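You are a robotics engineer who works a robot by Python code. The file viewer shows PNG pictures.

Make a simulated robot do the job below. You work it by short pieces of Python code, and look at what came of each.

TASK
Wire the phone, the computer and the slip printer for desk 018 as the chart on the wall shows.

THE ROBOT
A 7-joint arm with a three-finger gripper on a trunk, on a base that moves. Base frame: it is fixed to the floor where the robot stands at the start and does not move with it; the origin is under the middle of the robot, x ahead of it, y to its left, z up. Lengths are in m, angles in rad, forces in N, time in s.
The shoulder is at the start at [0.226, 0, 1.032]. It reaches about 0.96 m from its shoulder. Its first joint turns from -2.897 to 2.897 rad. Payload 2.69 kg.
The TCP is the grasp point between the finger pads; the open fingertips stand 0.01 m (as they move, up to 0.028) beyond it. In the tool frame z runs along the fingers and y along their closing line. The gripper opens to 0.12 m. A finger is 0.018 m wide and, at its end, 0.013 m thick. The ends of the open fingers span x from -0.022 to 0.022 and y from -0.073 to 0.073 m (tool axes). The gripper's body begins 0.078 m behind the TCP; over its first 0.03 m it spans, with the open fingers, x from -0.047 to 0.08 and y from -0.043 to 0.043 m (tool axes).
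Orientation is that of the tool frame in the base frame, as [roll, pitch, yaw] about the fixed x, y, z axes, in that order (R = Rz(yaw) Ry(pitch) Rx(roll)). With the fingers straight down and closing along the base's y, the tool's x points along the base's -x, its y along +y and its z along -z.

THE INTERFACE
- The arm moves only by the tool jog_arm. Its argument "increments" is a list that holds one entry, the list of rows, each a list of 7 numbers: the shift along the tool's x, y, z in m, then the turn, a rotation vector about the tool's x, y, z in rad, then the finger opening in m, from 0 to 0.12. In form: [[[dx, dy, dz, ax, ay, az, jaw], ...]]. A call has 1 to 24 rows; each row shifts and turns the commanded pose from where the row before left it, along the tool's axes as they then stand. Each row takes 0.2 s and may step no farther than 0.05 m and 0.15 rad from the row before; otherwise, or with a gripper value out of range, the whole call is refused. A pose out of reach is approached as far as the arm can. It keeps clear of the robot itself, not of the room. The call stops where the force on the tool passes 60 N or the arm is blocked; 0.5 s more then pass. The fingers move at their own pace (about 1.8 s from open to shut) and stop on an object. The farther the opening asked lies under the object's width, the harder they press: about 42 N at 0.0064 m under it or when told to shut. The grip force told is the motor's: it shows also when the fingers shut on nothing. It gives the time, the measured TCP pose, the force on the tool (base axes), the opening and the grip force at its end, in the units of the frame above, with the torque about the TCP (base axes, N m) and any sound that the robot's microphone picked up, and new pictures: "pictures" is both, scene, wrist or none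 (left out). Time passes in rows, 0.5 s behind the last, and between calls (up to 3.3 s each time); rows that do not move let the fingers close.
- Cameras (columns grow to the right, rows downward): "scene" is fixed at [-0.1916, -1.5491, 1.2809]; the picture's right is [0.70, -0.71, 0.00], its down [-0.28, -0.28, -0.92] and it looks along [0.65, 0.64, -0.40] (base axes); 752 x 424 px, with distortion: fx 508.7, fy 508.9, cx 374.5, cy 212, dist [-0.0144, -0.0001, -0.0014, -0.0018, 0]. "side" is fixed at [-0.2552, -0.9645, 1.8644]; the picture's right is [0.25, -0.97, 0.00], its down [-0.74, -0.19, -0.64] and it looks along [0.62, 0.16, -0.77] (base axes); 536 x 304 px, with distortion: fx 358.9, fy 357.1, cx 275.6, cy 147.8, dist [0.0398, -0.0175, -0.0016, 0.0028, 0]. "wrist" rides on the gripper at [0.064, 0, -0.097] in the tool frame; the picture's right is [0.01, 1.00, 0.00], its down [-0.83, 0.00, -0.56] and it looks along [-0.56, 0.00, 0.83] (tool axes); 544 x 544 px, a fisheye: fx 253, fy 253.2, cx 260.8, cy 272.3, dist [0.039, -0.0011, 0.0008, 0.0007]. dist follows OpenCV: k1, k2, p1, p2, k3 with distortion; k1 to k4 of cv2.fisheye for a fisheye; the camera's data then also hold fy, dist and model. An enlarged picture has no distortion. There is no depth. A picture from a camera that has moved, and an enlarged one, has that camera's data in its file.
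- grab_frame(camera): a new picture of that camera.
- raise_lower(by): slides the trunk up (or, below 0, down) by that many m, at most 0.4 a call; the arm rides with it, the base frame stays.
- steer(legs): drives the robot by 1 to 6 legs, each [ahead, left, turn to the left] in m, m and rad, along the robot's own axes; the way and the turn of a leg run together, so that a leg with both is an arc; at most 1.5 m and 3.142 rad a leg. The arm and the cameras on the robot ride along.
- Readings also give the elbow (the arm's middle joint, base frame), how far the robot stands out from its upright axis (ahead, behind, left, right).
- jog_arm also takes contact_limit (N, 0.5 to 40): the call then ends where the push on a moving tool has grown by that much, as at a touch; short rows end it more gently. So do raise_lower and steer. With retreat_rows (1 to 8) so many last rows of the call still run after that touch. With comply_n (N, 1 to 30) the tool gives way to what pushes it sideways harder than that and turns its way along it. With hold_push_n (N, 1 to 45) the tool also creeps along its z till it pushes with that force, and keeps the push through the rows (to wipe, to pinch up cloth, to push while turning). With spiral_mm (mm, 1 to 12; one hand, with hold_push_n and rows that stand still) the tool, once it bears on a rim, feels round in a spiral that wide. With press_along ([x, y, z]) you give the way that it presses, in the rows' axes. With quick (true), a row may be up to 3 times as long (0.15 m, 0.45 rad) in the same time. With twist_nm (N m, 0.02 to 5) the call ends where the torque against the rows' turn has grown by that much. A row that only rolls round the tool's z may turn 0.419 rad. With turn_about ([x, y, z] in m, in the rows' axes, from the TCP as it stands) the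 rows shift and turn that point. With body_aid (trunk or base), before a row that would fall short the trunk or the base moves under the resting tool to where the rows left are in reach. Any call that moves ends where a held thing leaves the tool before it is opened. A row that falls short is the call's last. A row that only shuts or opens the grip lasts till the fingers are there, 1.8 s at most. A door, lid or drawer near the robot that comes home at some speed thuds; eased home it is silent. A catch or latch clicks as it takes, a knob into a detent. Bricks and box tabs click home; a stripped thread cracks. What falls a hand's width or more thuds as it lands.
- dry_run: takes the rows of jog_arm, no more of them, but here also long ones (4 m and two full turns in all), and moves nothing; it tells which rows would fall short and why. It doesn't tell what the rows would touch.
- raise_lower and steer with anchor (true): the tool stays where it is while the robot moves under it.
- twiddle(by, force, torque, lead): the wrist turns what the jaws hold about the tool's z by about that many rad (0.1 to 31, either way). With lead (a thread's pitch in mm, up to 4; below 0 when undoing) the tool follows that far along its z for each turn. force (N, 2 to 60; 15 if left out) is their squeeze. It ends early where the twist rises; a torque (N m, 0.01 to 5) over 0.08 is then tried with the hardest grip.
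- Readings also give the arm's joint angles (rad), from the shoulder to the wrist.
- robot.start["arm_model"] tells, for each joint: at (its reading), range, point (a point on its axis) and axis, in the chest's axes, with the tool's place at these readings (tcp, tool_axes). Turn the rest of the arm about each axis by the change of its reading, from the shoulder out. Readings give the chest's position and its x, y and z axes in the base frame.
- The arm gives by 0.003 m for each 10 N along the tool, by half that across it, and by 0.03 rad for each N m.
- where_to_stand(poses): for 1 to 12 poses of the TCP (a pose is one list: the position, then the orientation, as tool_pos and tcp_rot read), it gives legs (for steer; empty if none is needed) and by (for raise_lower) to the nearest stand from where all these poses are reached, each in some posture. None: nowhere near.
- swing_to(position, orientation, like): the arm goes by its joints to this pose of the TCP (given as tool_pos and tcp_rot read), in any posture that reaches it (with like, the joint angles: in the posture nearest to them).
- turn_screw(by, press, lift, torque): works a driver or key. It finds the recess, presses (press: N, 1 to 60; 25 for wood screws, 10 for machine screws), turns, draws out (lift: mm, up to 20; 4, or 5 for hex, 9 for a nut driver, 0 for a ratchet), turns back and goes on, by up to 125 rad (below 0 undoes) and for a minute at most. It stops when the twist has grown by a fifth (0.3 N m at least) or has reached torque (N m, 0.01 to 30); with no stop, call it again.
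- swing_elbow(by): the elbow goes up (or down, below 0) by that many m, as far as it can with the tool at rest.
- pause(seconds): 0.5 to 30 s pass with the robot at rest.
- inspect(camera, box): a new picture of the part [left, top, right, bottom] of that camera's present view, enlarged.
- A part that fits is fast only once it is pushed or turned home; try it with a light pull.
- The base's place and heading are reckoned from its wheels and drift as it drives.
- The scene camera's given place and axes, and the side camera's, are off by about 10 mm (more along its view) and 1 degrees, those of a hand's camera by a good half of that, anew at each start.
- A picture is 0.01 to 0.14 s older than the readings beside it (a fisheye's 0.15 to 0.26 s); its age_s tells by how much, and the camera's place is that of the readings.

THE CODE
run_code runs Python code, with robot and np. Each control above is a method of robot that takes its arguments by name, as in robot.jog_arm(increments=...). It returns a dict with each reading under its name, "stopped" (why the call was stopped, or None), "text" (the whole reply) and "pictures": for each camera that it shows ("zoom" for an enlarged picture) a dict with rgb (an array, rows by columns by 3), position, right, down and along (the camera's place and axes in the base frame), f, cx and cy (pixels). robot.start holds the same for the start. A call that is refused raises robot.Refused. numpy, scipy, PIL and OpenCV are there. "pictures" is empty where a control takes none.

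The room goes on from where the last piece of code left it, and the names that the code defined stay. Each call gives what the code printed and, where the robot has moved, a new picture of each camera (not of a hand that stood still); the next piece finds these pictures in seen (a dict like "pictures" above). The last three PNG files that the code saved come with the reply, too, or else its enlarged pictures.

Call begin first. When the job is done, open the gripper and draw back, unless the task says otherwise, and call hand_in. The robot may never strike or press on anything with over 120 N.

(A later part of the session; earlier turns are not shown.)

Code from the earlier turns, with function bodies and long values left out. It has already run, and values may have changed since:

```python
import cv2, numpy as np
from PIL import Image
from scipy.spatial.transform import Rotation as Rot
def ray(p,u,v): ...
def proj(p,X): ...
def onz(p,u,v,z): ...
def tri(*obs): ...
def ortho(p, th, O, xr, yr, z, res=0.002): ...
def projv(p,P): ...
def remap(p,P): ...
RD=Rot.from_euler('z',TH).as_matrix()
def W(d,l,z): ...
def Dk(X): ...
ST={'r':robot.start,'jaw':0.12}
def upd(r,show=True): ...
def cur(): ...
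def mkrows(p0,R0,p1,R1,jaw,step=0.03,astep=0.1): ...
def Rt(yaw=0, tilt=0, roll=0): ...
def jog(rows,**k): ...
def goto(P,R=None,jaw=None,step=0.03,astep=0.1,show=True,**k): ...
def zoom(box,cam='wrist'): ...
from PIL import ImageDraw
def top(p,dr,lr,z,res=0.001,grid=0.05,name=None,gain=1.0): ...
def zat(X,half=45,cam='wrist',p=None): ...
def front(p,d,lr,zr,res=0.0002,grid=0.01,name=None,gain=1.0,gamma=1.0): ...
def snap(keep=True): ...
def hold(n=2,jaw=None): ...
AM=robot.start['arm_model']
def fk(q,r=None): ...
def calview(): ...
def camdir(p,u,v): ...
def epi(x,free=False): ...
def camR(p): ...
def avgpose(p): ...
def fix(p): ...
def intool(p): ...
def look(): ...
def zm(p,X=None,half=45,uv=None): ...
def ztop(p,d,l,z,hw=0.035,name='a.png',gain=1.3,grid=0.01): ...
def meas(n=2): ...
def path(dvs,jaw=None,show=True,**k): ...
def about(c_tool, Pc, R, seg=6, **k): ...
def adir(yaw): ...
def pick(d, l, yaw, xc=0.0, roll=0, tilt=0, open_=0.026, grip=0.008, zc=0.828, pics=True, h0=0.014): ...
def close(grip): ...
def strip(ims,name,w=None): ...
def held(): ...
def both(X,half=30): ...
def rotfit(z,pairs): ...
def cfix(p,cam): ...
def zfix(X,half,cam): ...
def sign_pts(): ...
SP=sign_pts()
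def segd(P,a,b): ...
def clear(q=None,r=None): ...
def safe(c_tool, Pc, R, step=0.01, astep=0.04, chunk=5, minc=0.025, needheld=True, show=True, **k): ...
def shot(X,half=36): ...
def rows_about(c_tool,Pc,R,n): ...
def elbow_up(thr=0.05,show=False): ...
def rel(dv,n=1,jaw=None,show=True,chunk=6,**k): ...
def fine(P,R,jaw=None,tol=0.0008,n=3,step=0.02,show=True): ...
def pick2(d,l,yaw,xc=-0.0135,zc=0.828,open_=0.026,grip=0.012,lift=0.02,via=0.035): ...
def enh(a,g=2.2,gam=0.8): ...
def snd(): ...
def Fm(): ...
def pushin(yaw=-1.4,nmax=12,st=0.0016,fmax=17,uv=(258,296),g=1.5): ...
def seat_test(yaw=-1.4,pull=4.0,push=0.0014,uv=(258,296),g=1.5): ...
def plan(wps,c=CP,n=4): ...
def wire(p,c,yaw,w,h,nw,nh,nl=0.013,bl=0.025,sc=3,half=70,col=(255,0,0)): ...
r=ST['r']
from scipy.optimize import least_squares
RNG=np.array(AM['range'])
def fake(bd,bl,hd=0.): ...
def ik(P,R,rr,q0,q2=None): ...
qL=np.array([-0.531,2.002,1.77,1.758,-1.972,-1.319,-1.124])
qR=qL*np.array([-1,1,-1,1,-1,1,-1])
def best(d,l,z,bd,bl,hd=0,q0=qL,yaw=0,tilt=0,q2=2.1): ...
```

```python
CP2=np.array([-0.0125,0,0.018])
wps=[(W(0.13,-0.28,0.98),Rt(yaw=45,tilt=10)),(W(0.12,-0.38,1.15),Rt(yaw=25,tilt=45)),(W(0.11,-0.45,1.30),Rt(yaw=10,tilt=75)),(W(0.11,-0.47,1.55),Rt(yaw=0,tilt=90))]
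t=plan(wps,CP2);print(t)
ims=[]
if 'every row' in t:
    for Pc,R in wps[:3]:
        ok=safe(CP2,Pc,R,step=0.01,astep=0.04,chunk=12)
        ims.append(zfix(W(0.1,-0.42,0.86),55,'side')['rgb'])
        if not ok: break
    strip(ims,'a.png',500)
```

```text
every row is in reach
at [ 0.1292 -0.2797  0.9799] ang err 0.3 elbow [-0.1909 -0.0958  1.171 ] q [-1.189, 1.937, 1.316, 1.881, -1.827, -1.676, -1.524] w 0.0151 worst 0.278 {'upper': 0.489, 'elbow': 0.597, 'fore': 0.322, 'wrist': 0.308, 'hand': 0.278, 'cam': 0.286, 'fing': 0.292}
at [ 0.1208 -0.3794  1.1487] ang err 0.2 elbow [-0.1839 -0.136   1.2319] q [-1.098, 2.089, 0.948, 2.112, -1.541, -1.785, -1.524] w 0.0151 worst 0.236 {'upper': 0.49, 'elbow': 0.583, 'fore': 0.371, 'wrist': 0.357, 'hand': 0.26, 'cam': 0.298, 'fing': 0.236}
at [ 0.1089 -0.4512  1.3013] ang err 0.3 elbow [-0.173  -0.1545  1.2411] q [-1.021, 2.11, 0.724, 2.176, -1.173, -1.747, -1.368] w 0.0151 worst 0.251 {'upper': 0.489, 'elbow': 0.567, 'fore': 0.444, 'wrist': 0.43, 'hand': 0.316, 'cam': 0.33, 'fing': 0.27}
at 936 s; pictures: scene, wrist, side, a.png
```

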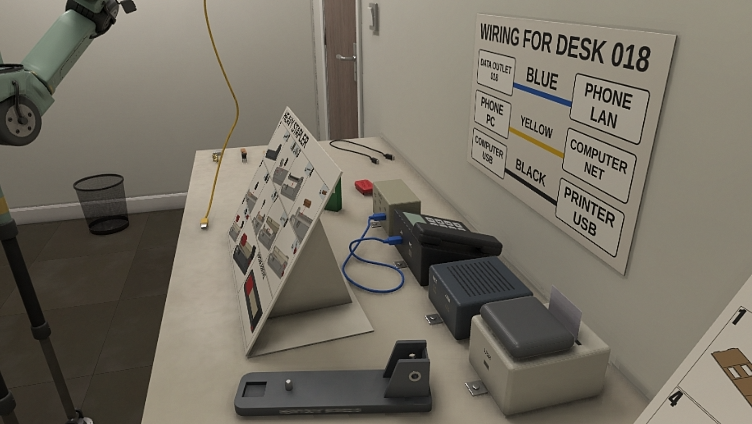

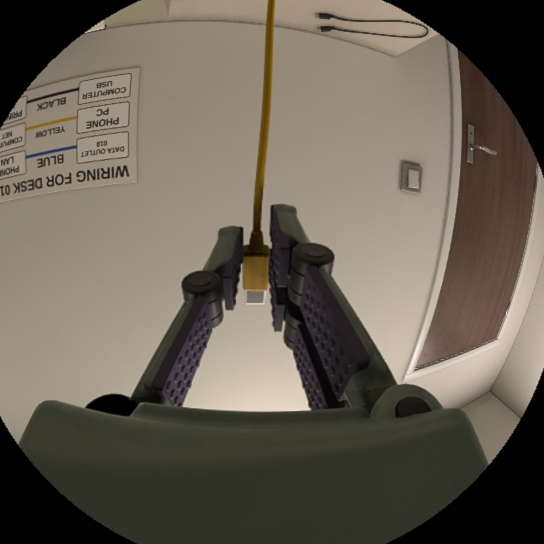

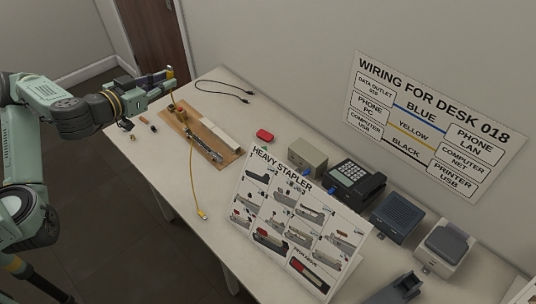

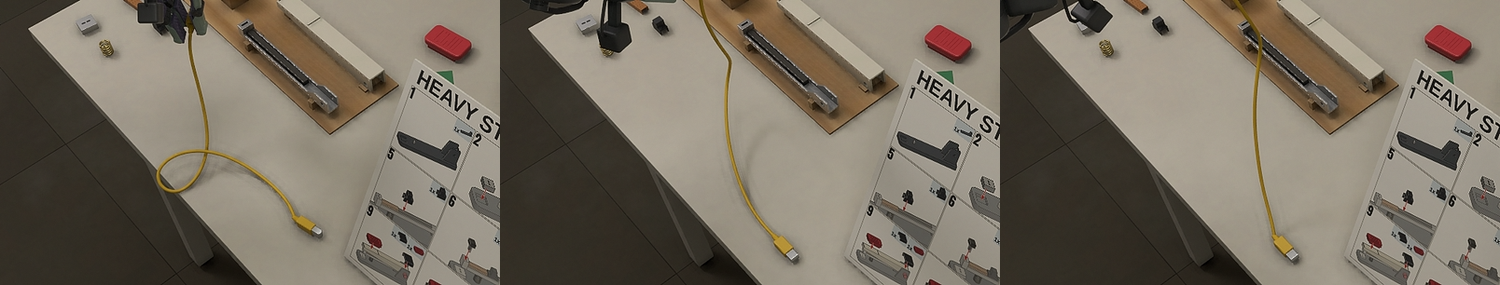

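```python
ims=[]
for Pc,R in [(W(0.10,-0.48,1.39),Rt(yaw=5,tilt=85)),(W(0.10,-0.49,1.45),Rt(yaw=0,tilt=90)),(W(0.11,-0.48,1.56),Rt(yaw=0,tilt=90))]:
    ok=safe(CP2,Pc,R,step=0.005,astep=0.03,chunk=12);hold(5)
    X=Pc-[0,0,0.58]
    ims.append(shot(X,45))
    if not ok: break
strip(ims,'a.png',450)
Image.fromarray(zfix(X,25,'side')['rgb']).save('b.png')
```

```text
at [ 0.1023 -0.4807  1.3894] ang err 0.4 elbow [-0.1439 -0.1776  1.2416] q [-0.887, 2.11, 0.641, 2.07, -1.009, -1.761, -1.213] w 0.0151 worst 0.307 {'upper': 0.489, 'elbow': 0.534, 'fore': 0.48, 'wrist': 0.469, 'hand': 0.367, 'cam': 0.365, 'fing': 0.331}
at [ 0.0977 -0.49    1.4491] ang err 0.5 elbow [-0.1294 -0.1901  1.2388] q [-0.815, 2.096, 0.571, 1.967, -0.944, -1.705, -1.065] w 0.0151 worst 0.378 {'upper': 0.49, 'elbow': 0.516, 'fore': 0.498, 'wrist': 0.501, 'hand': 0.41, 'cam': 0.399, 'fing': 0.382}
at [ 0.112  -0.4808  1.5596] ang err 0.3 elbow [-0.0956 -0.2653  1.2595] q [-0.534, 2.164, 0.469, 1.574, -0.757, -1.768, -0.724] w 0.0151 worst 0.433 {'upper': 0.473, 'elbow': 0.452, 'fore': 0.478, 'wrist': 0.571, 'hand': 0.498, 'cam': 0.479, 'fing': 0.482}
at 955 s; pictures: scene, wrist, side, a.png, b.png
```

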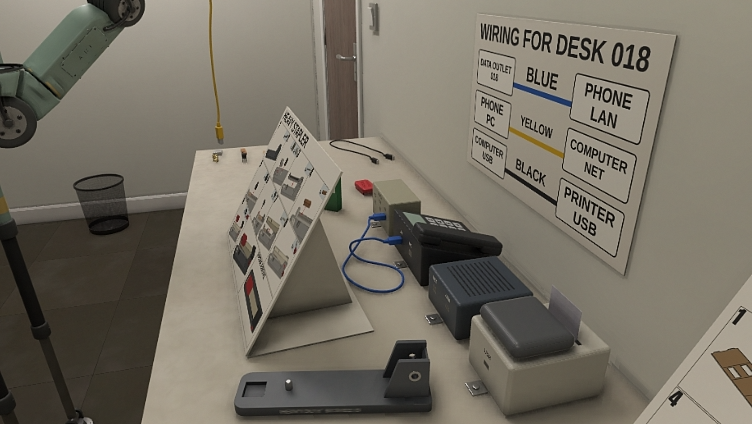

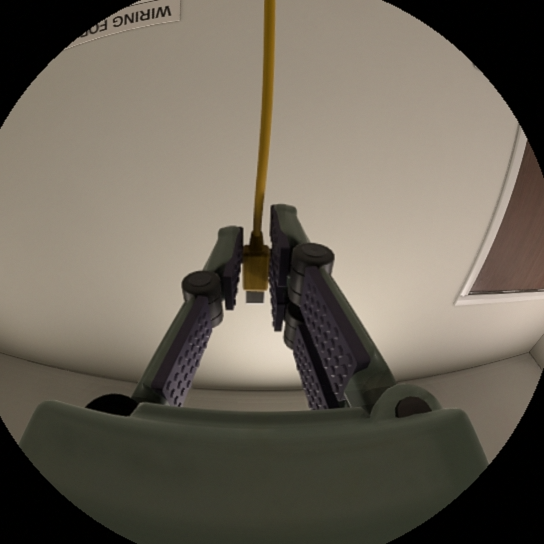

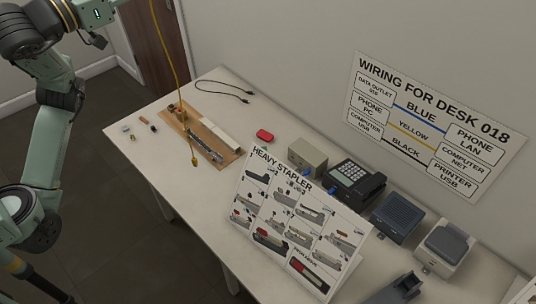

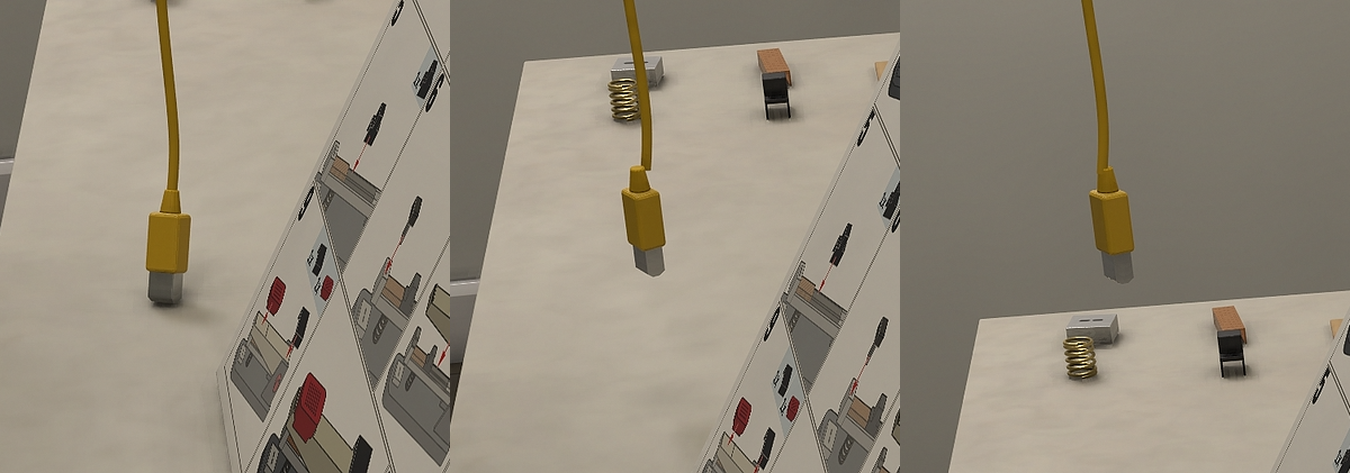

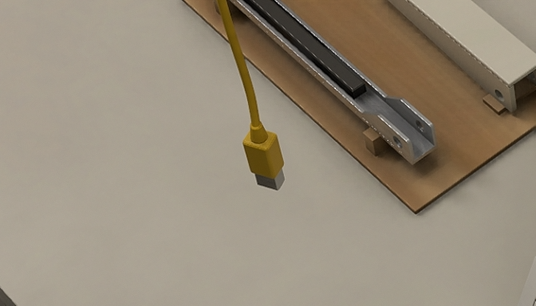

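```python
def tipfind(X,col='y',half=(40,28)):
    out=[];ims=[]
    for cam,h in zip(('scene','side'),half):
        z=zfix(X,h,cam);a=z['rgb'].astype(float);out.append(z)
    return out
robot.pause(seconds=2)
X=W(0.11,-0.48,0.98);a,b=tipfind(X)
Image.fromarray(a['rgb']).save('a.png');Image.fromarray(b['rgb']).save('b.png')
```

```text
at 957 s; pictures: scene, wrist, side, a.png, b.png
```

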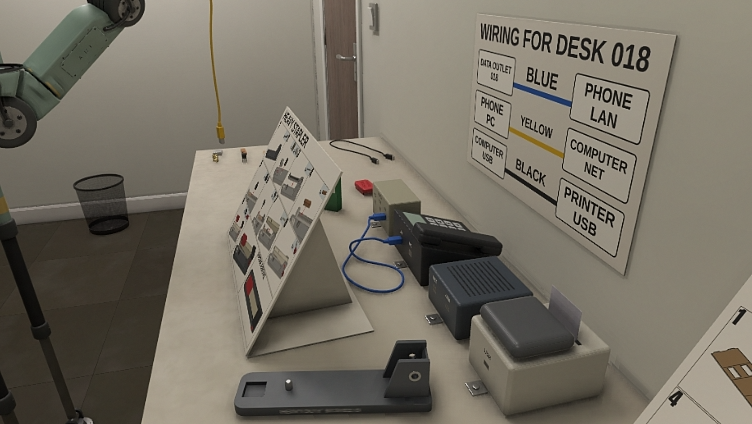

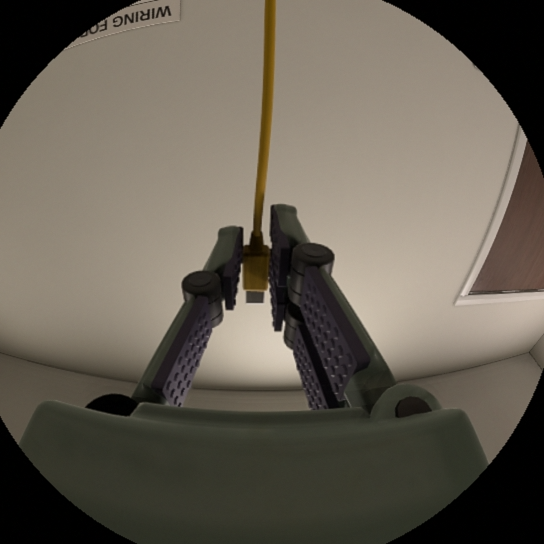

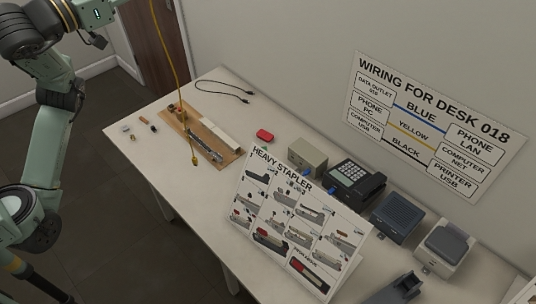

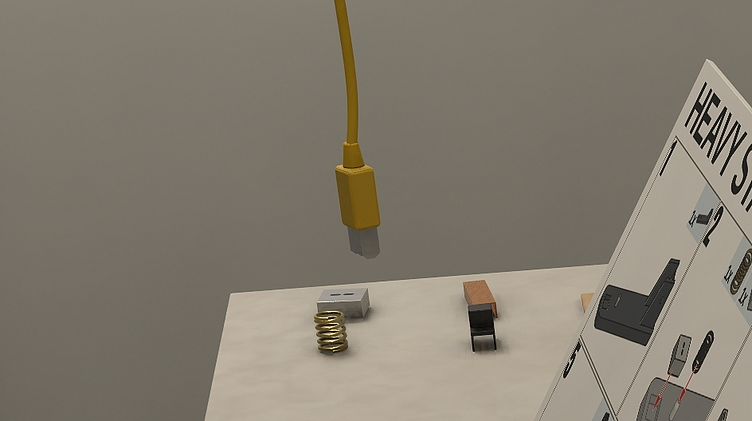

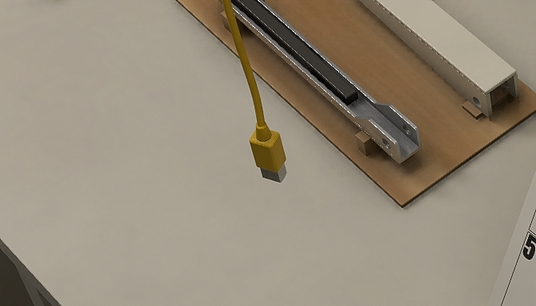

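```python
T_,e=tri((a,365,256),(b,273,177));print(Dk(T_),e)
B_,e=tri((a,351,143),(b,261,123));print(Dk(B_),e)
def wire3(p,tip,boot,spin,w=.015,h=.012,nw=.0117,nh=.0076,nl=0.013,bl=0.025,sc=4,half=70,col=(255,0,0)):
    tip=np.array(tip);ax=np.array(boot)-tip;ax/=np.linalg.norm(ax);n=adir(spin);n=n-ax*(n@ax);n/=np.linalg.norm(n);y=np.cross(ax,n)
    u0,v0=proj(p,W(*(tip+ax*0.022)));u0=int(u0);v0=int(v0)
    im=Image.fromarray(p['rgb']).crop((u0-half,v0-half,u0+half,v0+half)).resize((2*half*sc,2*half*sc),Image.LANCZOS);dd=ImageDraw.Draw(im)
    for x0,x1,ww,hh in ((nl,nl+bl,w,h),(0,nl,nw,nh)):
        V={(i,j,k):(np.array(proj(p,W(*(tip+ax*(x0,x1)[i]+y*(j-.5)*ww+n*(k-.5)*hh))))-[u0-half,v0-half]+0.5)*sc for i in(0,1) for j in(0,1) for k in(0,1)}
        for A in V:
            for B in V:
                if sum(abs(x-y_) for x,y_ in zip(A,B))==1: dd.line([tuple(V[A]),tuple(V[B])],fill=col)
    return np.array(im)
strip([wire3(a,Dk(T_),Dk(B_),s,half=65,sc=4) for s in (20,40,130)],'a.png',480)
strip([wire3(b,Dk(T_),Dk(B_),s,half=36,sc=7) for s in (20,40,130)],'b.png',480)
```

```text
[ 0.1051 -0.4849  0.9633] [0.0012, 0.0012]
[ 0.106  -0.4855  1.0119] [0.002, 0.002]
at 957 s; pictures: a.png, b.png
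```

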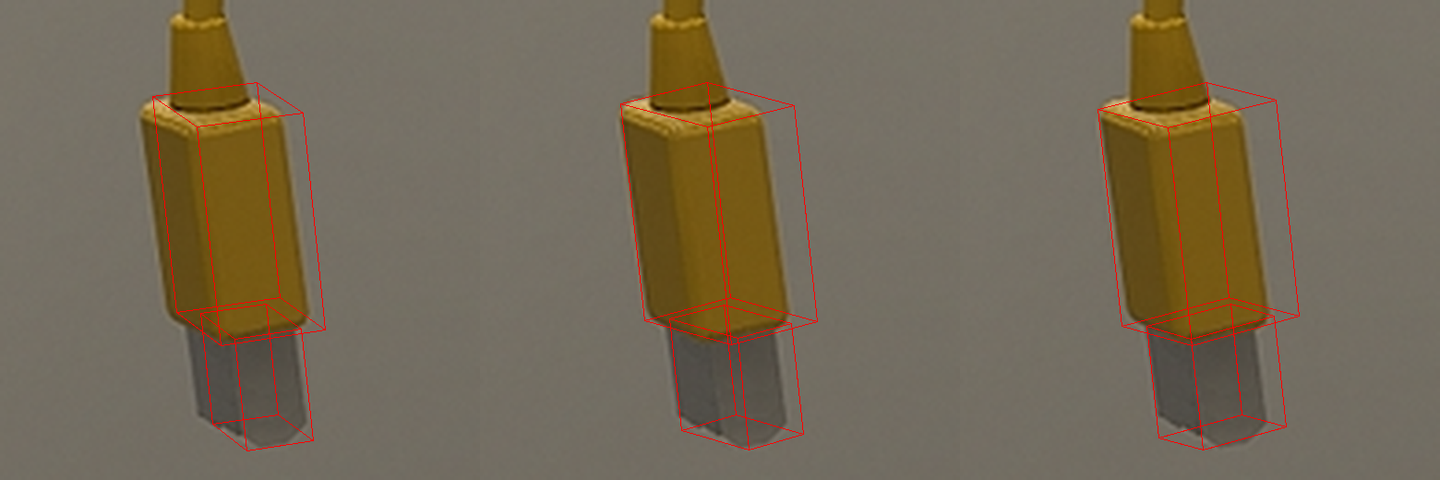

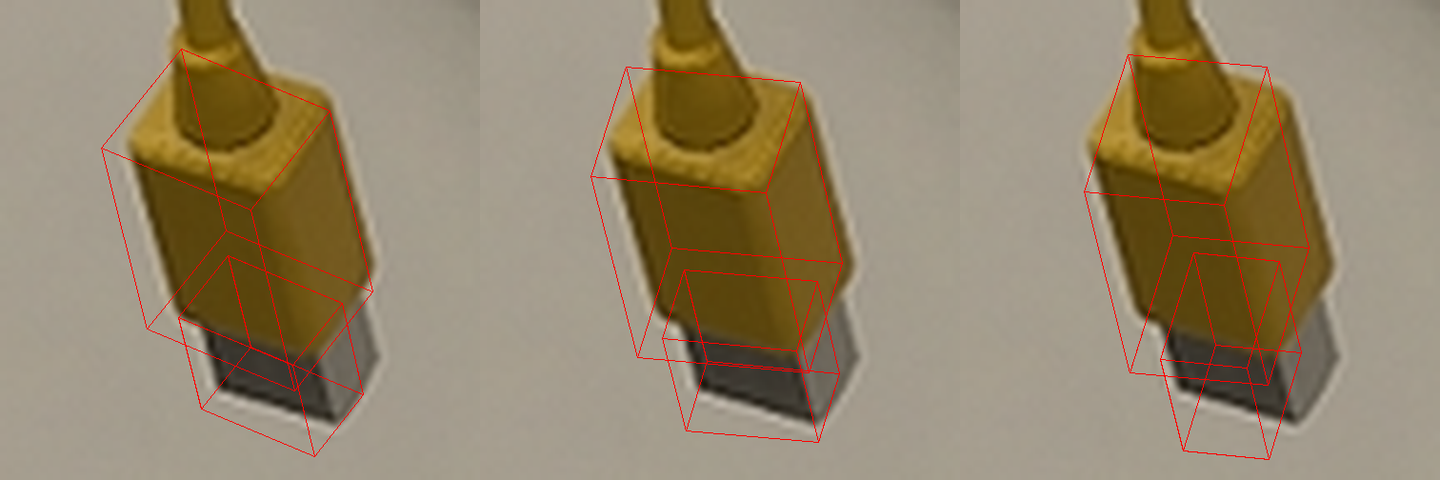

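```python
r=upd(robot.steer(legs=[[0.245,0,0]]));print(Dk([*r['robot x, y, heading'][:2],0]),r['robot x, y, heading'],held())
upd(robot.pause(seconds=2),False)
r=upd(robot.steer(legs=[[0,-0.115,0]]));print(Dk([*r['robot x, y, heading'][:2],0]),r['robot x, y, heading'],held())
upd(robot.pause(seconds=3),False)
ok=safe(CP2,W(0.397,-0.603,1.55),Rt(yaw=0,tilt=90),step=0.005,astep=0.03,chunk=12)
upd(robot.pause(seconds=3),False)
X=W(0.39,-0.607,0.97);a,b=tipfind(X)
Image.fromarray(a['rgb']).save('a.png');Image.fromarray(b['rgb']).save('b.png')
```

```text
t 958.7 stop None desk [ 0.3343 -0.4776  1.5465] F [ 0.0342  0.1372 -0.4   ] w 0.0151 ff 14.7
[-0.3279 -0.3942  0.    ] [0.0189, -0.246, -0.533] True
t 963.2 stop None desk [ 0.3336 -0.5933  1.547 ] F [-0.0173  0.2229  0.1   ] w 0.0151 ff 15.1
[-0.3309 -0.5059  0.    ] [-0.0412, -0.3402, -0.539] True
at [ 0.3965 -0.6015  1.5497] ang err 0.5 elbow [ 0.1585 -0.3811  1.2505] q [-0.496, 2.124, 0.543, 1.529, -0.71, -1.684, -0.719] w 0.0151 worst 0.226 {'upper': 0.226, 'elbow': 0.231, 'fore': 0.257, 'wrist': 0.422, 'hand': 0.416, 'cam': 0.383, 'fing': 0.44}
at 973 s; pictures: scene, wrist, side, a.png, b.png
```

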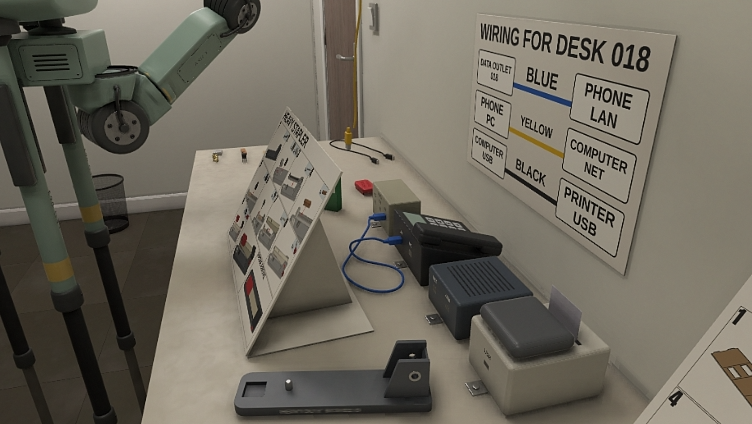

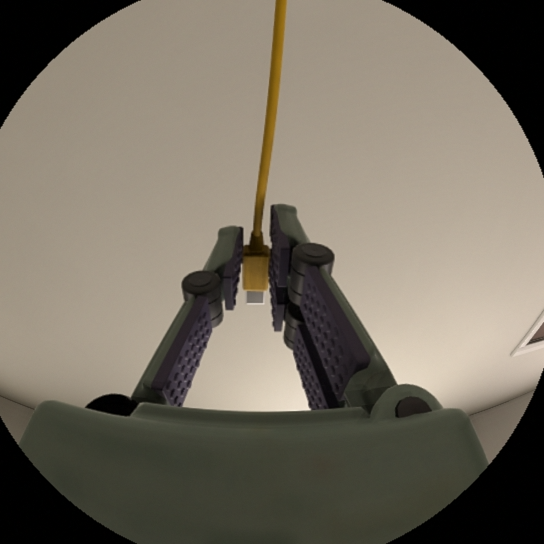

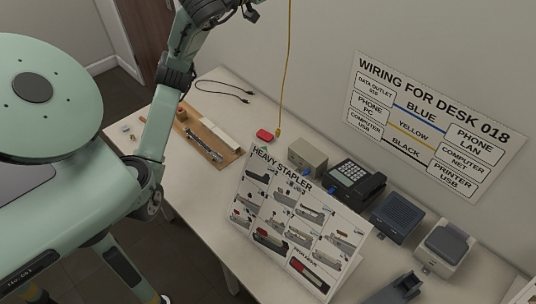

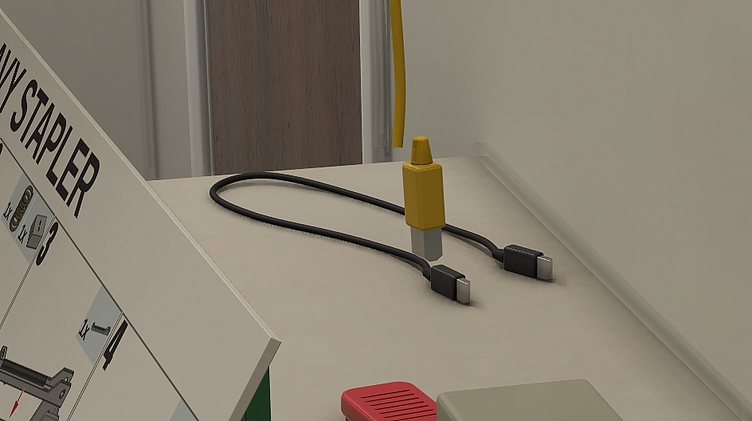

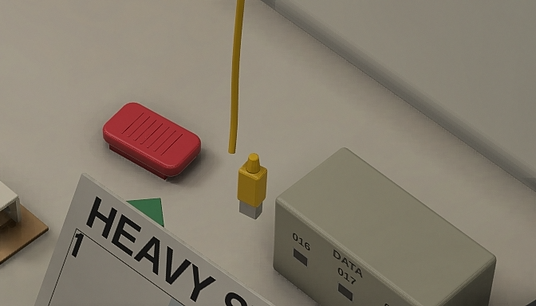

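```python
upd(robot.pause(seconds=15),False)
ims=[]
for k in range(4):
    ims.append(shot(X,40));robot.pause(seconds=0.5)
strip(ims,'a.png',380)
a,b=tipfind(X);Image.fromarray(b['rgb']).save('b.png')
```

```text
at 994 s; pictures: scene, wrist, side, a.png, b.png
```

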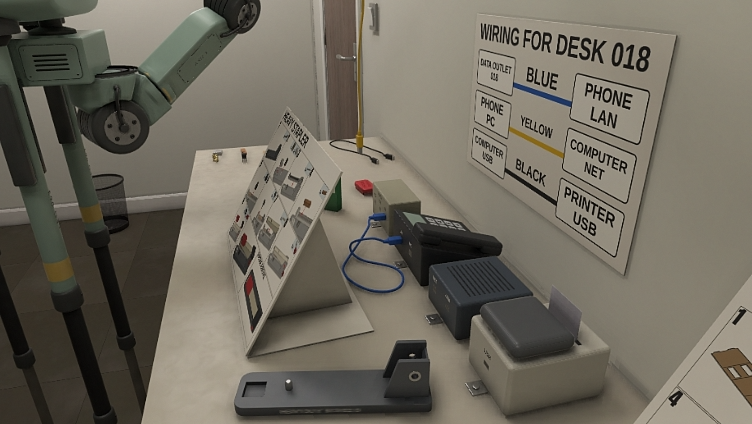

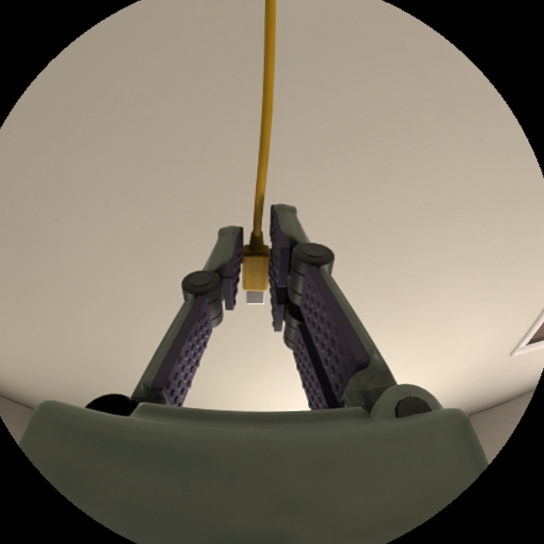

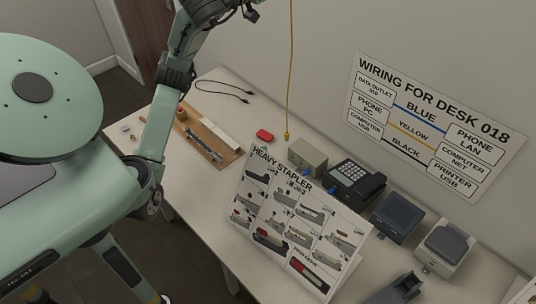

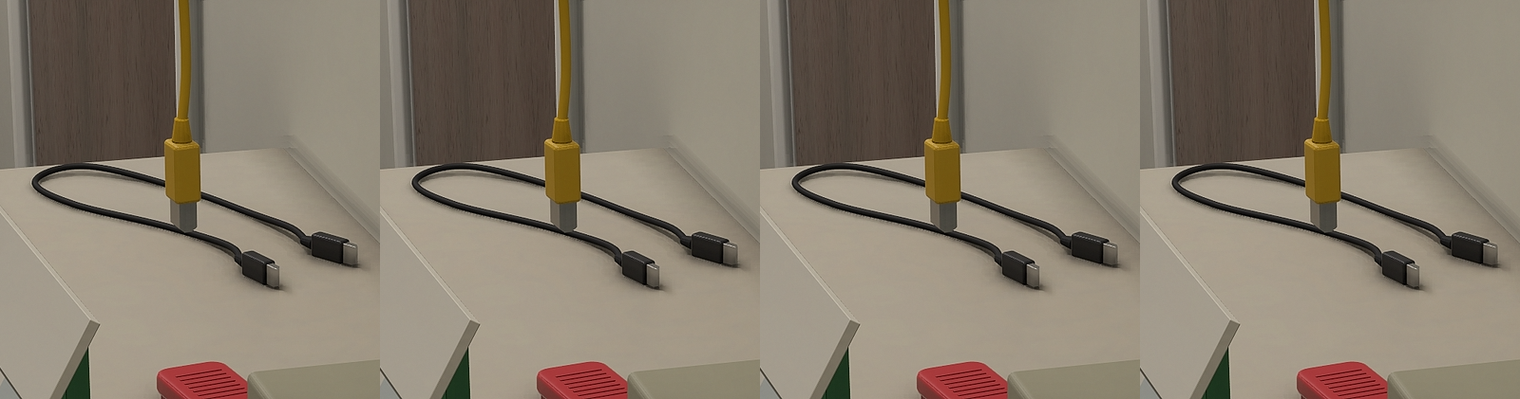

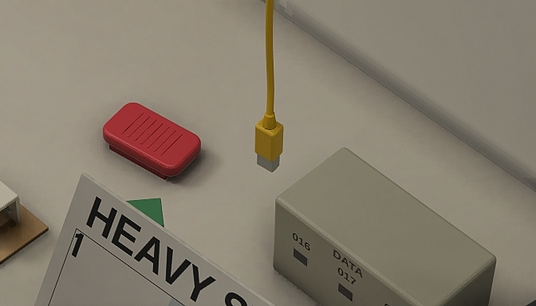

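```python
T_,e=tri((a,370.5,244),(b,270,168));print(Dk(T_),e)
B_,e=tri((a,367,124),(b,270,114));print(Dk(B_),e)
strip([wire3(a,Dk(T_),Dk(B_),s,half=70,sc=4) for s in (15,25,35)],'a.png',480)
ok=safe(CP2,W(0.397,-0.603,1.415),Rt(yaw=0,tilt=90),step=0.004,astep=0.03,chunk=12)
upd(robot.pause(seconds=4),False)
X=W(0.39,-0.607,0.835);a,b=tipfind(X,half=(35,25))
Image.fromarray(a['rgb']).save('b.png');Image.fromarray(b['rgb']).save('c.png')
```

```text
[ 0.3885 -0.6097  0.9567] [0.001, 0.001]
[ 0.3878 -0.6089  1.0058] [0.0009, 0.0009]
at [ 0.3962 -0.6033  1.4139] ang err 0.4 elbow [ 0.1878 -0.3348  1.1627] q [-0.586, 1.854, 0.611, 1.981, -0.646, -1.772, -0.894] w 0.0151 worst 0.218 {'upper': 0.218, 'elbow': 0.223, 'fore': 0.218, 'wrist': 0.291, 'hand': 0.281, 'cam': 0.248, 'fing': 0.305}
at 1007 s; pictures: scene, wrist, side, a.png, b.png, c.png
```

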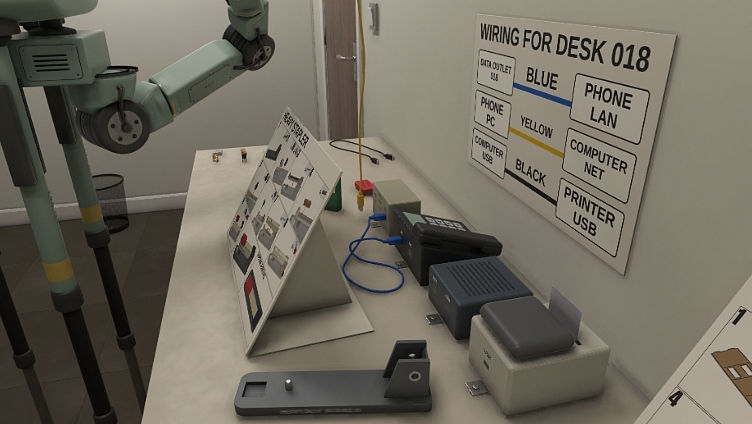

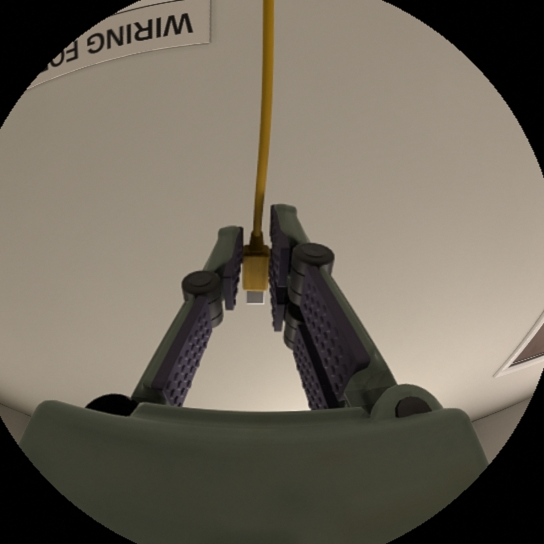

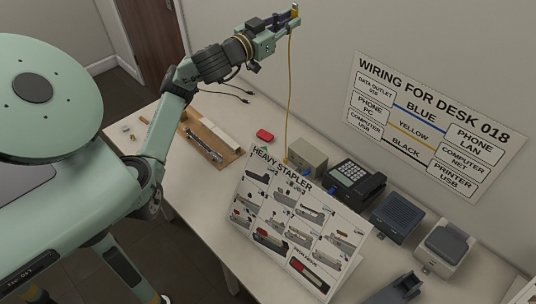

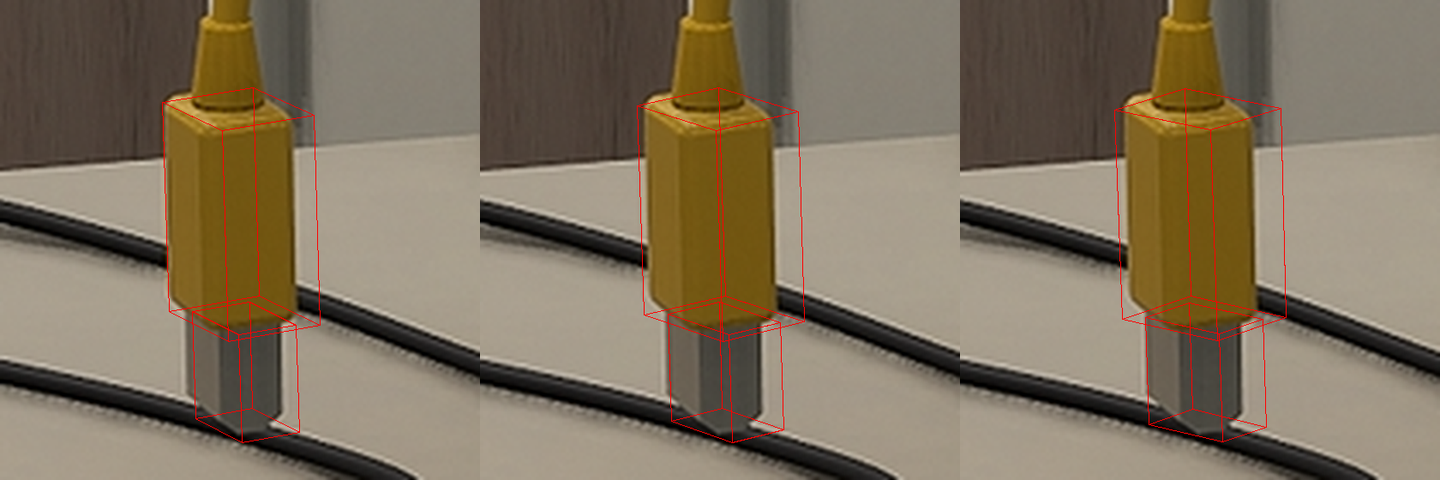

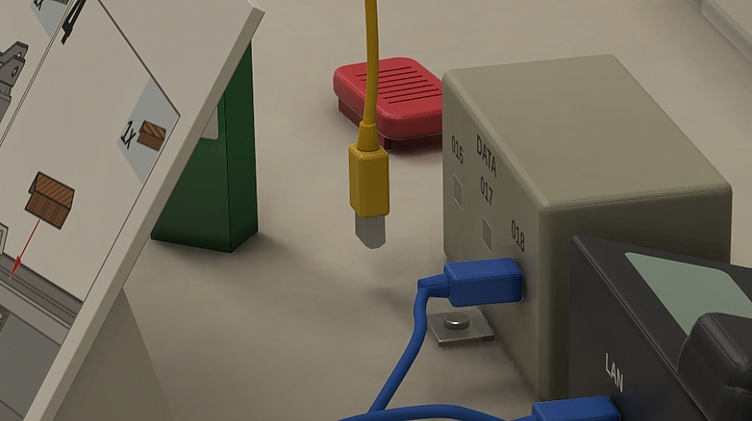

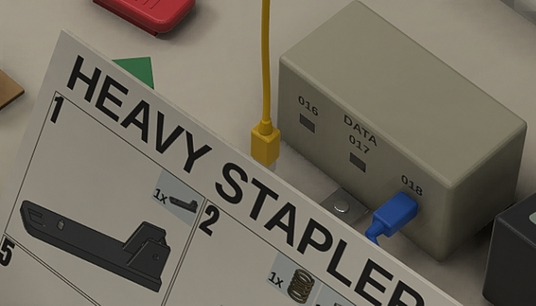

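```python
def land(P0,zt,ndeg,steps=((0,0.001),(0.012,-0.001),(0.028,-0.002),(0.043,-0.008),(0.052,-0.044)),c=None,R=None,X=None,half=35):
    c=CP2 if c is None else c;R=cur()[1] if R is None else R;ims=[]
    for s,dz in steps:
        ok=safe(c,W(*(np.array([P0[0],P0[1],zt+dz])+s*adir(ndeg))),R,step=0.003,astep=0.03,chunk=12,show=False);hold(4)
        ims.append(shot(X,half))
        if not ok: break
    strip(ims,'a.png',330)
land((0.397,-0.603),1.398,187,R=Rt(yaw=0,tilt=90),X=W(0.375,-0.61,0.825),half=25)
Image.fromarray(zfix(W(0.375,-0.61,0.815),30,'scene')['rgb']).save('b.png')
```

```text
at 1023 s; pictures: scene, wrist, side, a.png, b.png
```

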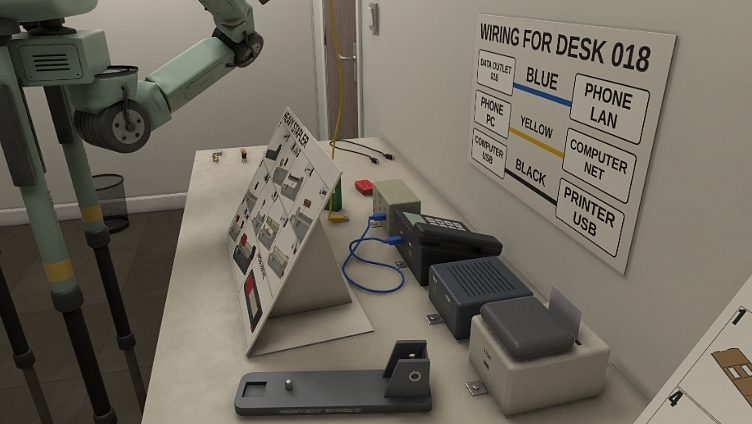

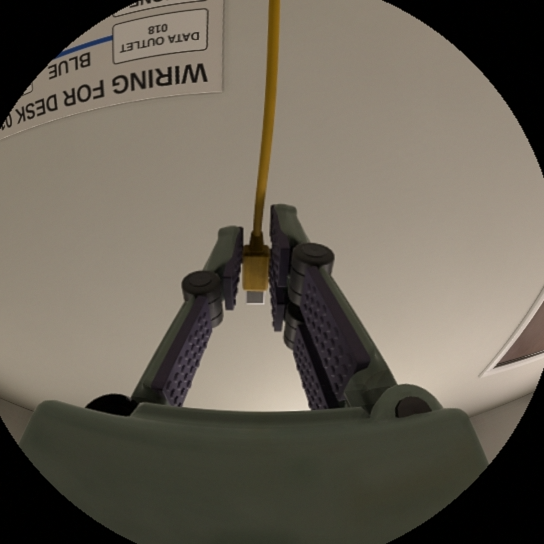

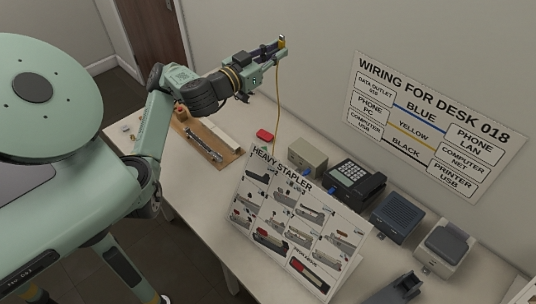

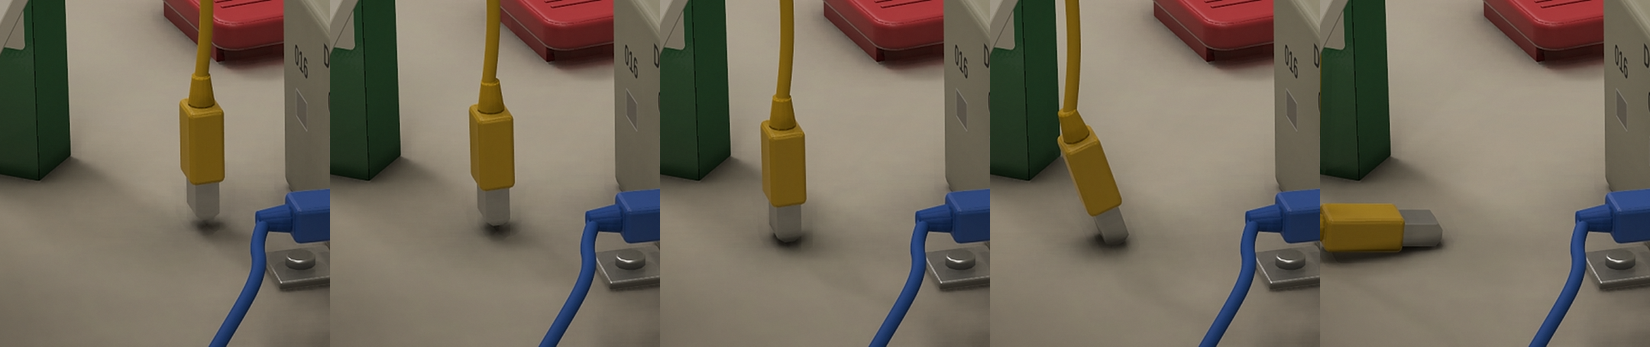

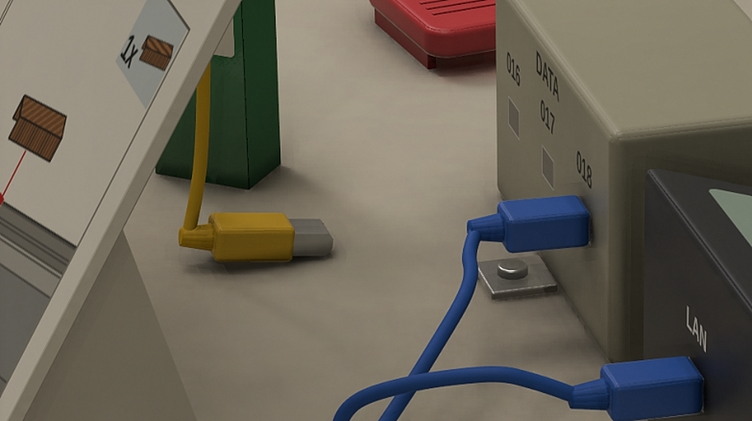

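```python
R90=Rt(yaw=0,tilt=90)
for Pc in [W(0.352,-0.608,1.388),W(0.366,-0.607,1.394),W(0.37,-0.606,1.405),W(0.402,-0.601,1.405)]:
    ok=safe(CP2,Pc,R90,step=0.002,astep=0.03,chunk=12,show=False);hold(4)
upd(robot.pause(seconds=8),False)
X=W(0.39,-0.607,0.83);a,b=tipfind(X,half=(30,25))
Image.fromarray(a['rgb']).save('b.png');Image.fromarray(b['rgb']).save('c.png')
```

```text
at 1049 s; pictures: scene, wrist, side, b.png, c.png
```

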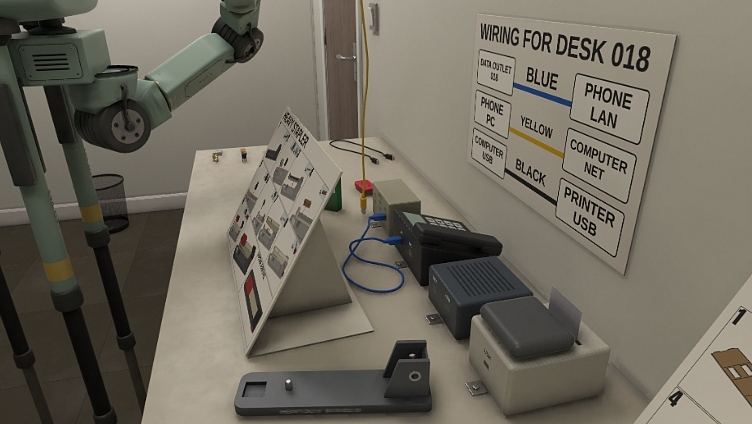

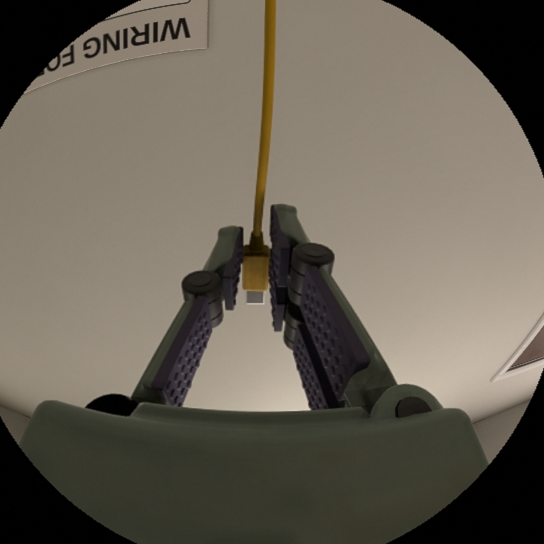

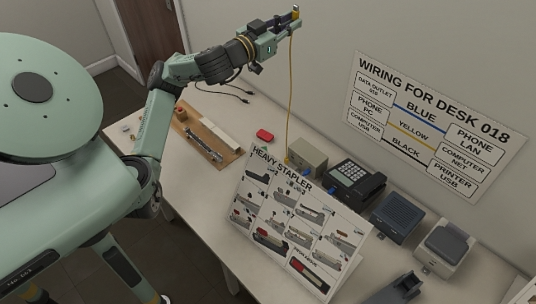

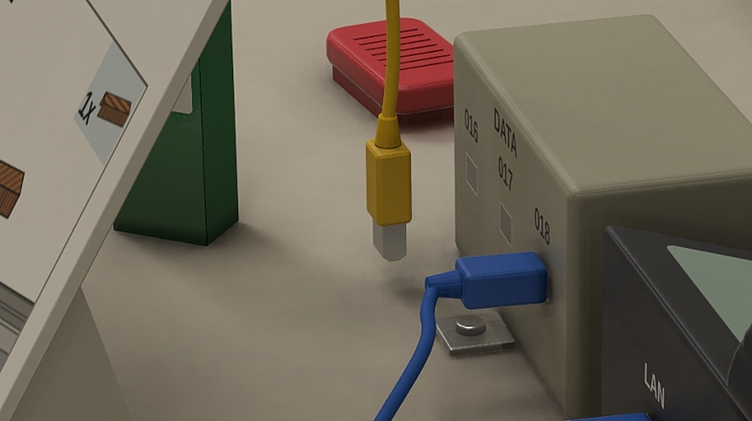

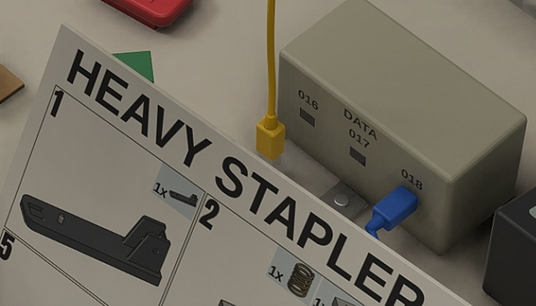

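```python
land((0.402,-0.601),1.392,187,steps=((0,0.002),(0.008,-0.001),(0.022,-0.003),(0.04,-0.010),(0.05,-0.046)),R=R90,X=W(0.38,-0.61,0.825),half=25)
Image.fromarray(zfix(W(0.375,-0.61,0.815),30,'scene')['rgb']).save('b.png')
```

```text
at 1068 s; pictures: scene, wrist, side, a.png, b.png
```

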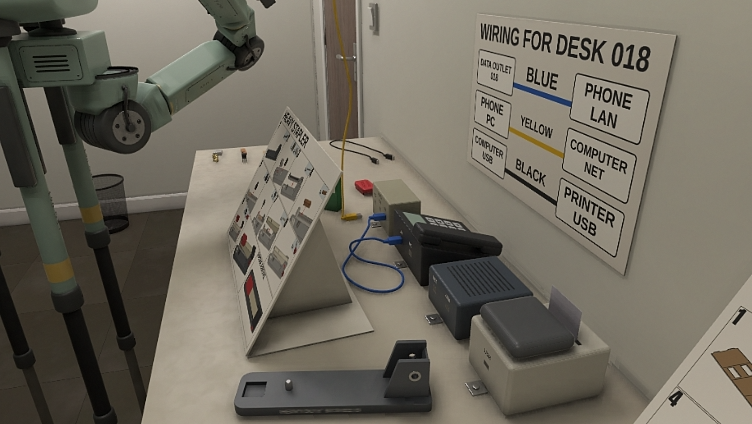

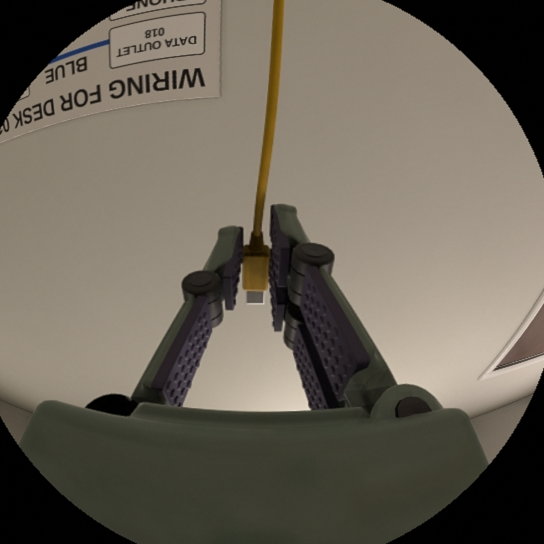

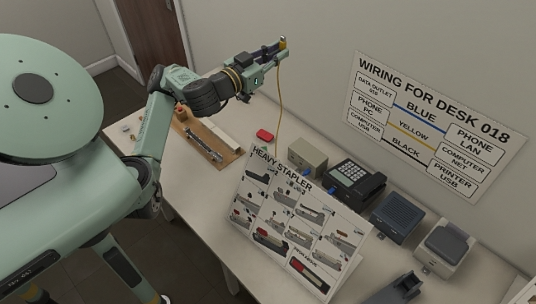

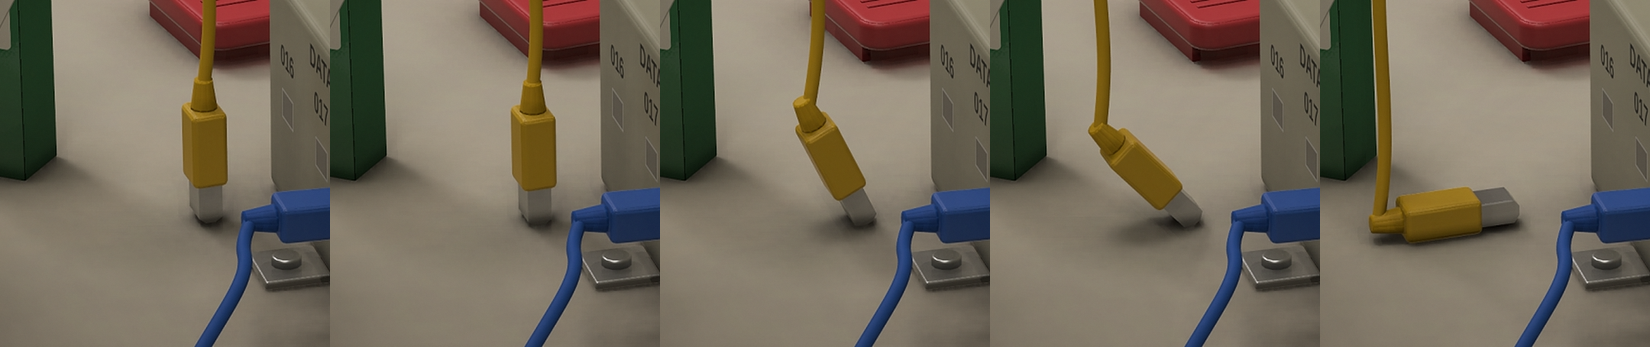

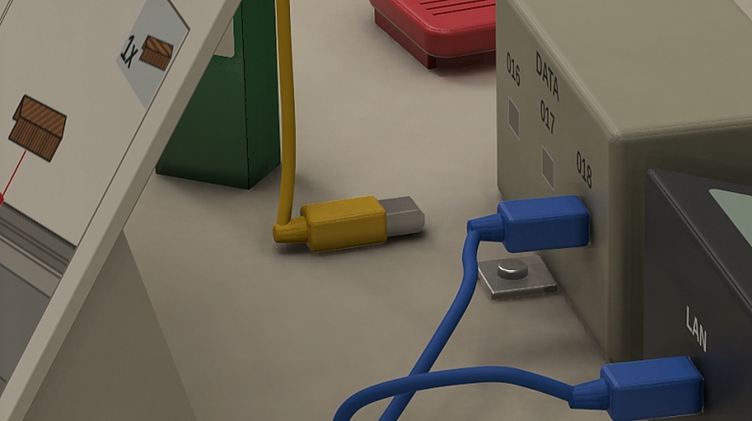

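```python
ok=safe(CP2,W(0.36,-0.70,1.30),Rt(yaw=0,tilt=75),step=0.006,astep=0.03,chunk=8)
ims=[shot(W(0.36,-0.65,0.86),70)]
r=upd(robot.steer(legs=[[0,-0.15,0]],anchor=True));print(Dk([*r['robot x, y, heading'][:2],0]),r['robot x, y, heading'],held(),clear())
ims.append(shot(W(0.36,-0.65,0.86),70));strip(ims,'a.png',500)
wps=[(W(0.37,-0.80,1.23),Rt(tilt=50)),(W(0.39,-0.90,1.13),Rt(tilt=20)),(W(0.405,-0.98,1.02),Rt(tilt=0)),(W(0.405,-0.985,0.90),Rt(tilt=0)),(W(0.38,-0.985,0.86),Rt(tilt=0))]
print(plan(wps,CP2))
```

```text
at [ 0.3596 -0.7021  1.3   ] ang err 0.3 elbow [ 0.1973 -0.3914  1.1911] q [-0.447, 1.96, 0.819, 2.058, -0.874, -1.983, -1.246] w 0.0151 worst 0.166 {'upper': 0.192, 'elbow': 0.186, 'fore': 0.181, 'wrist': 0.259, 'hand': 0.194, 'cam': 0.166, 'fing': 0.207}
t 1076.7 stop None desk [ 0.3384 -0.6984  1.2925] F [ 0.4286  0.2575 -0.6   ] w 0.0151 ff 14.8
[-0.3292 -0.6537  0.    ] [-0.1159, -0.4678, -0.535] True {'upper': 0.148, 'elbow': 0.143, 'fore': 0.147, 'wrist': 0.259, 'hand': 0.194, 'cam': 0.167, 'fing': 0.207}
every row is in reach
at 1077 s; pictures: scene, wrist, side, a.png
```

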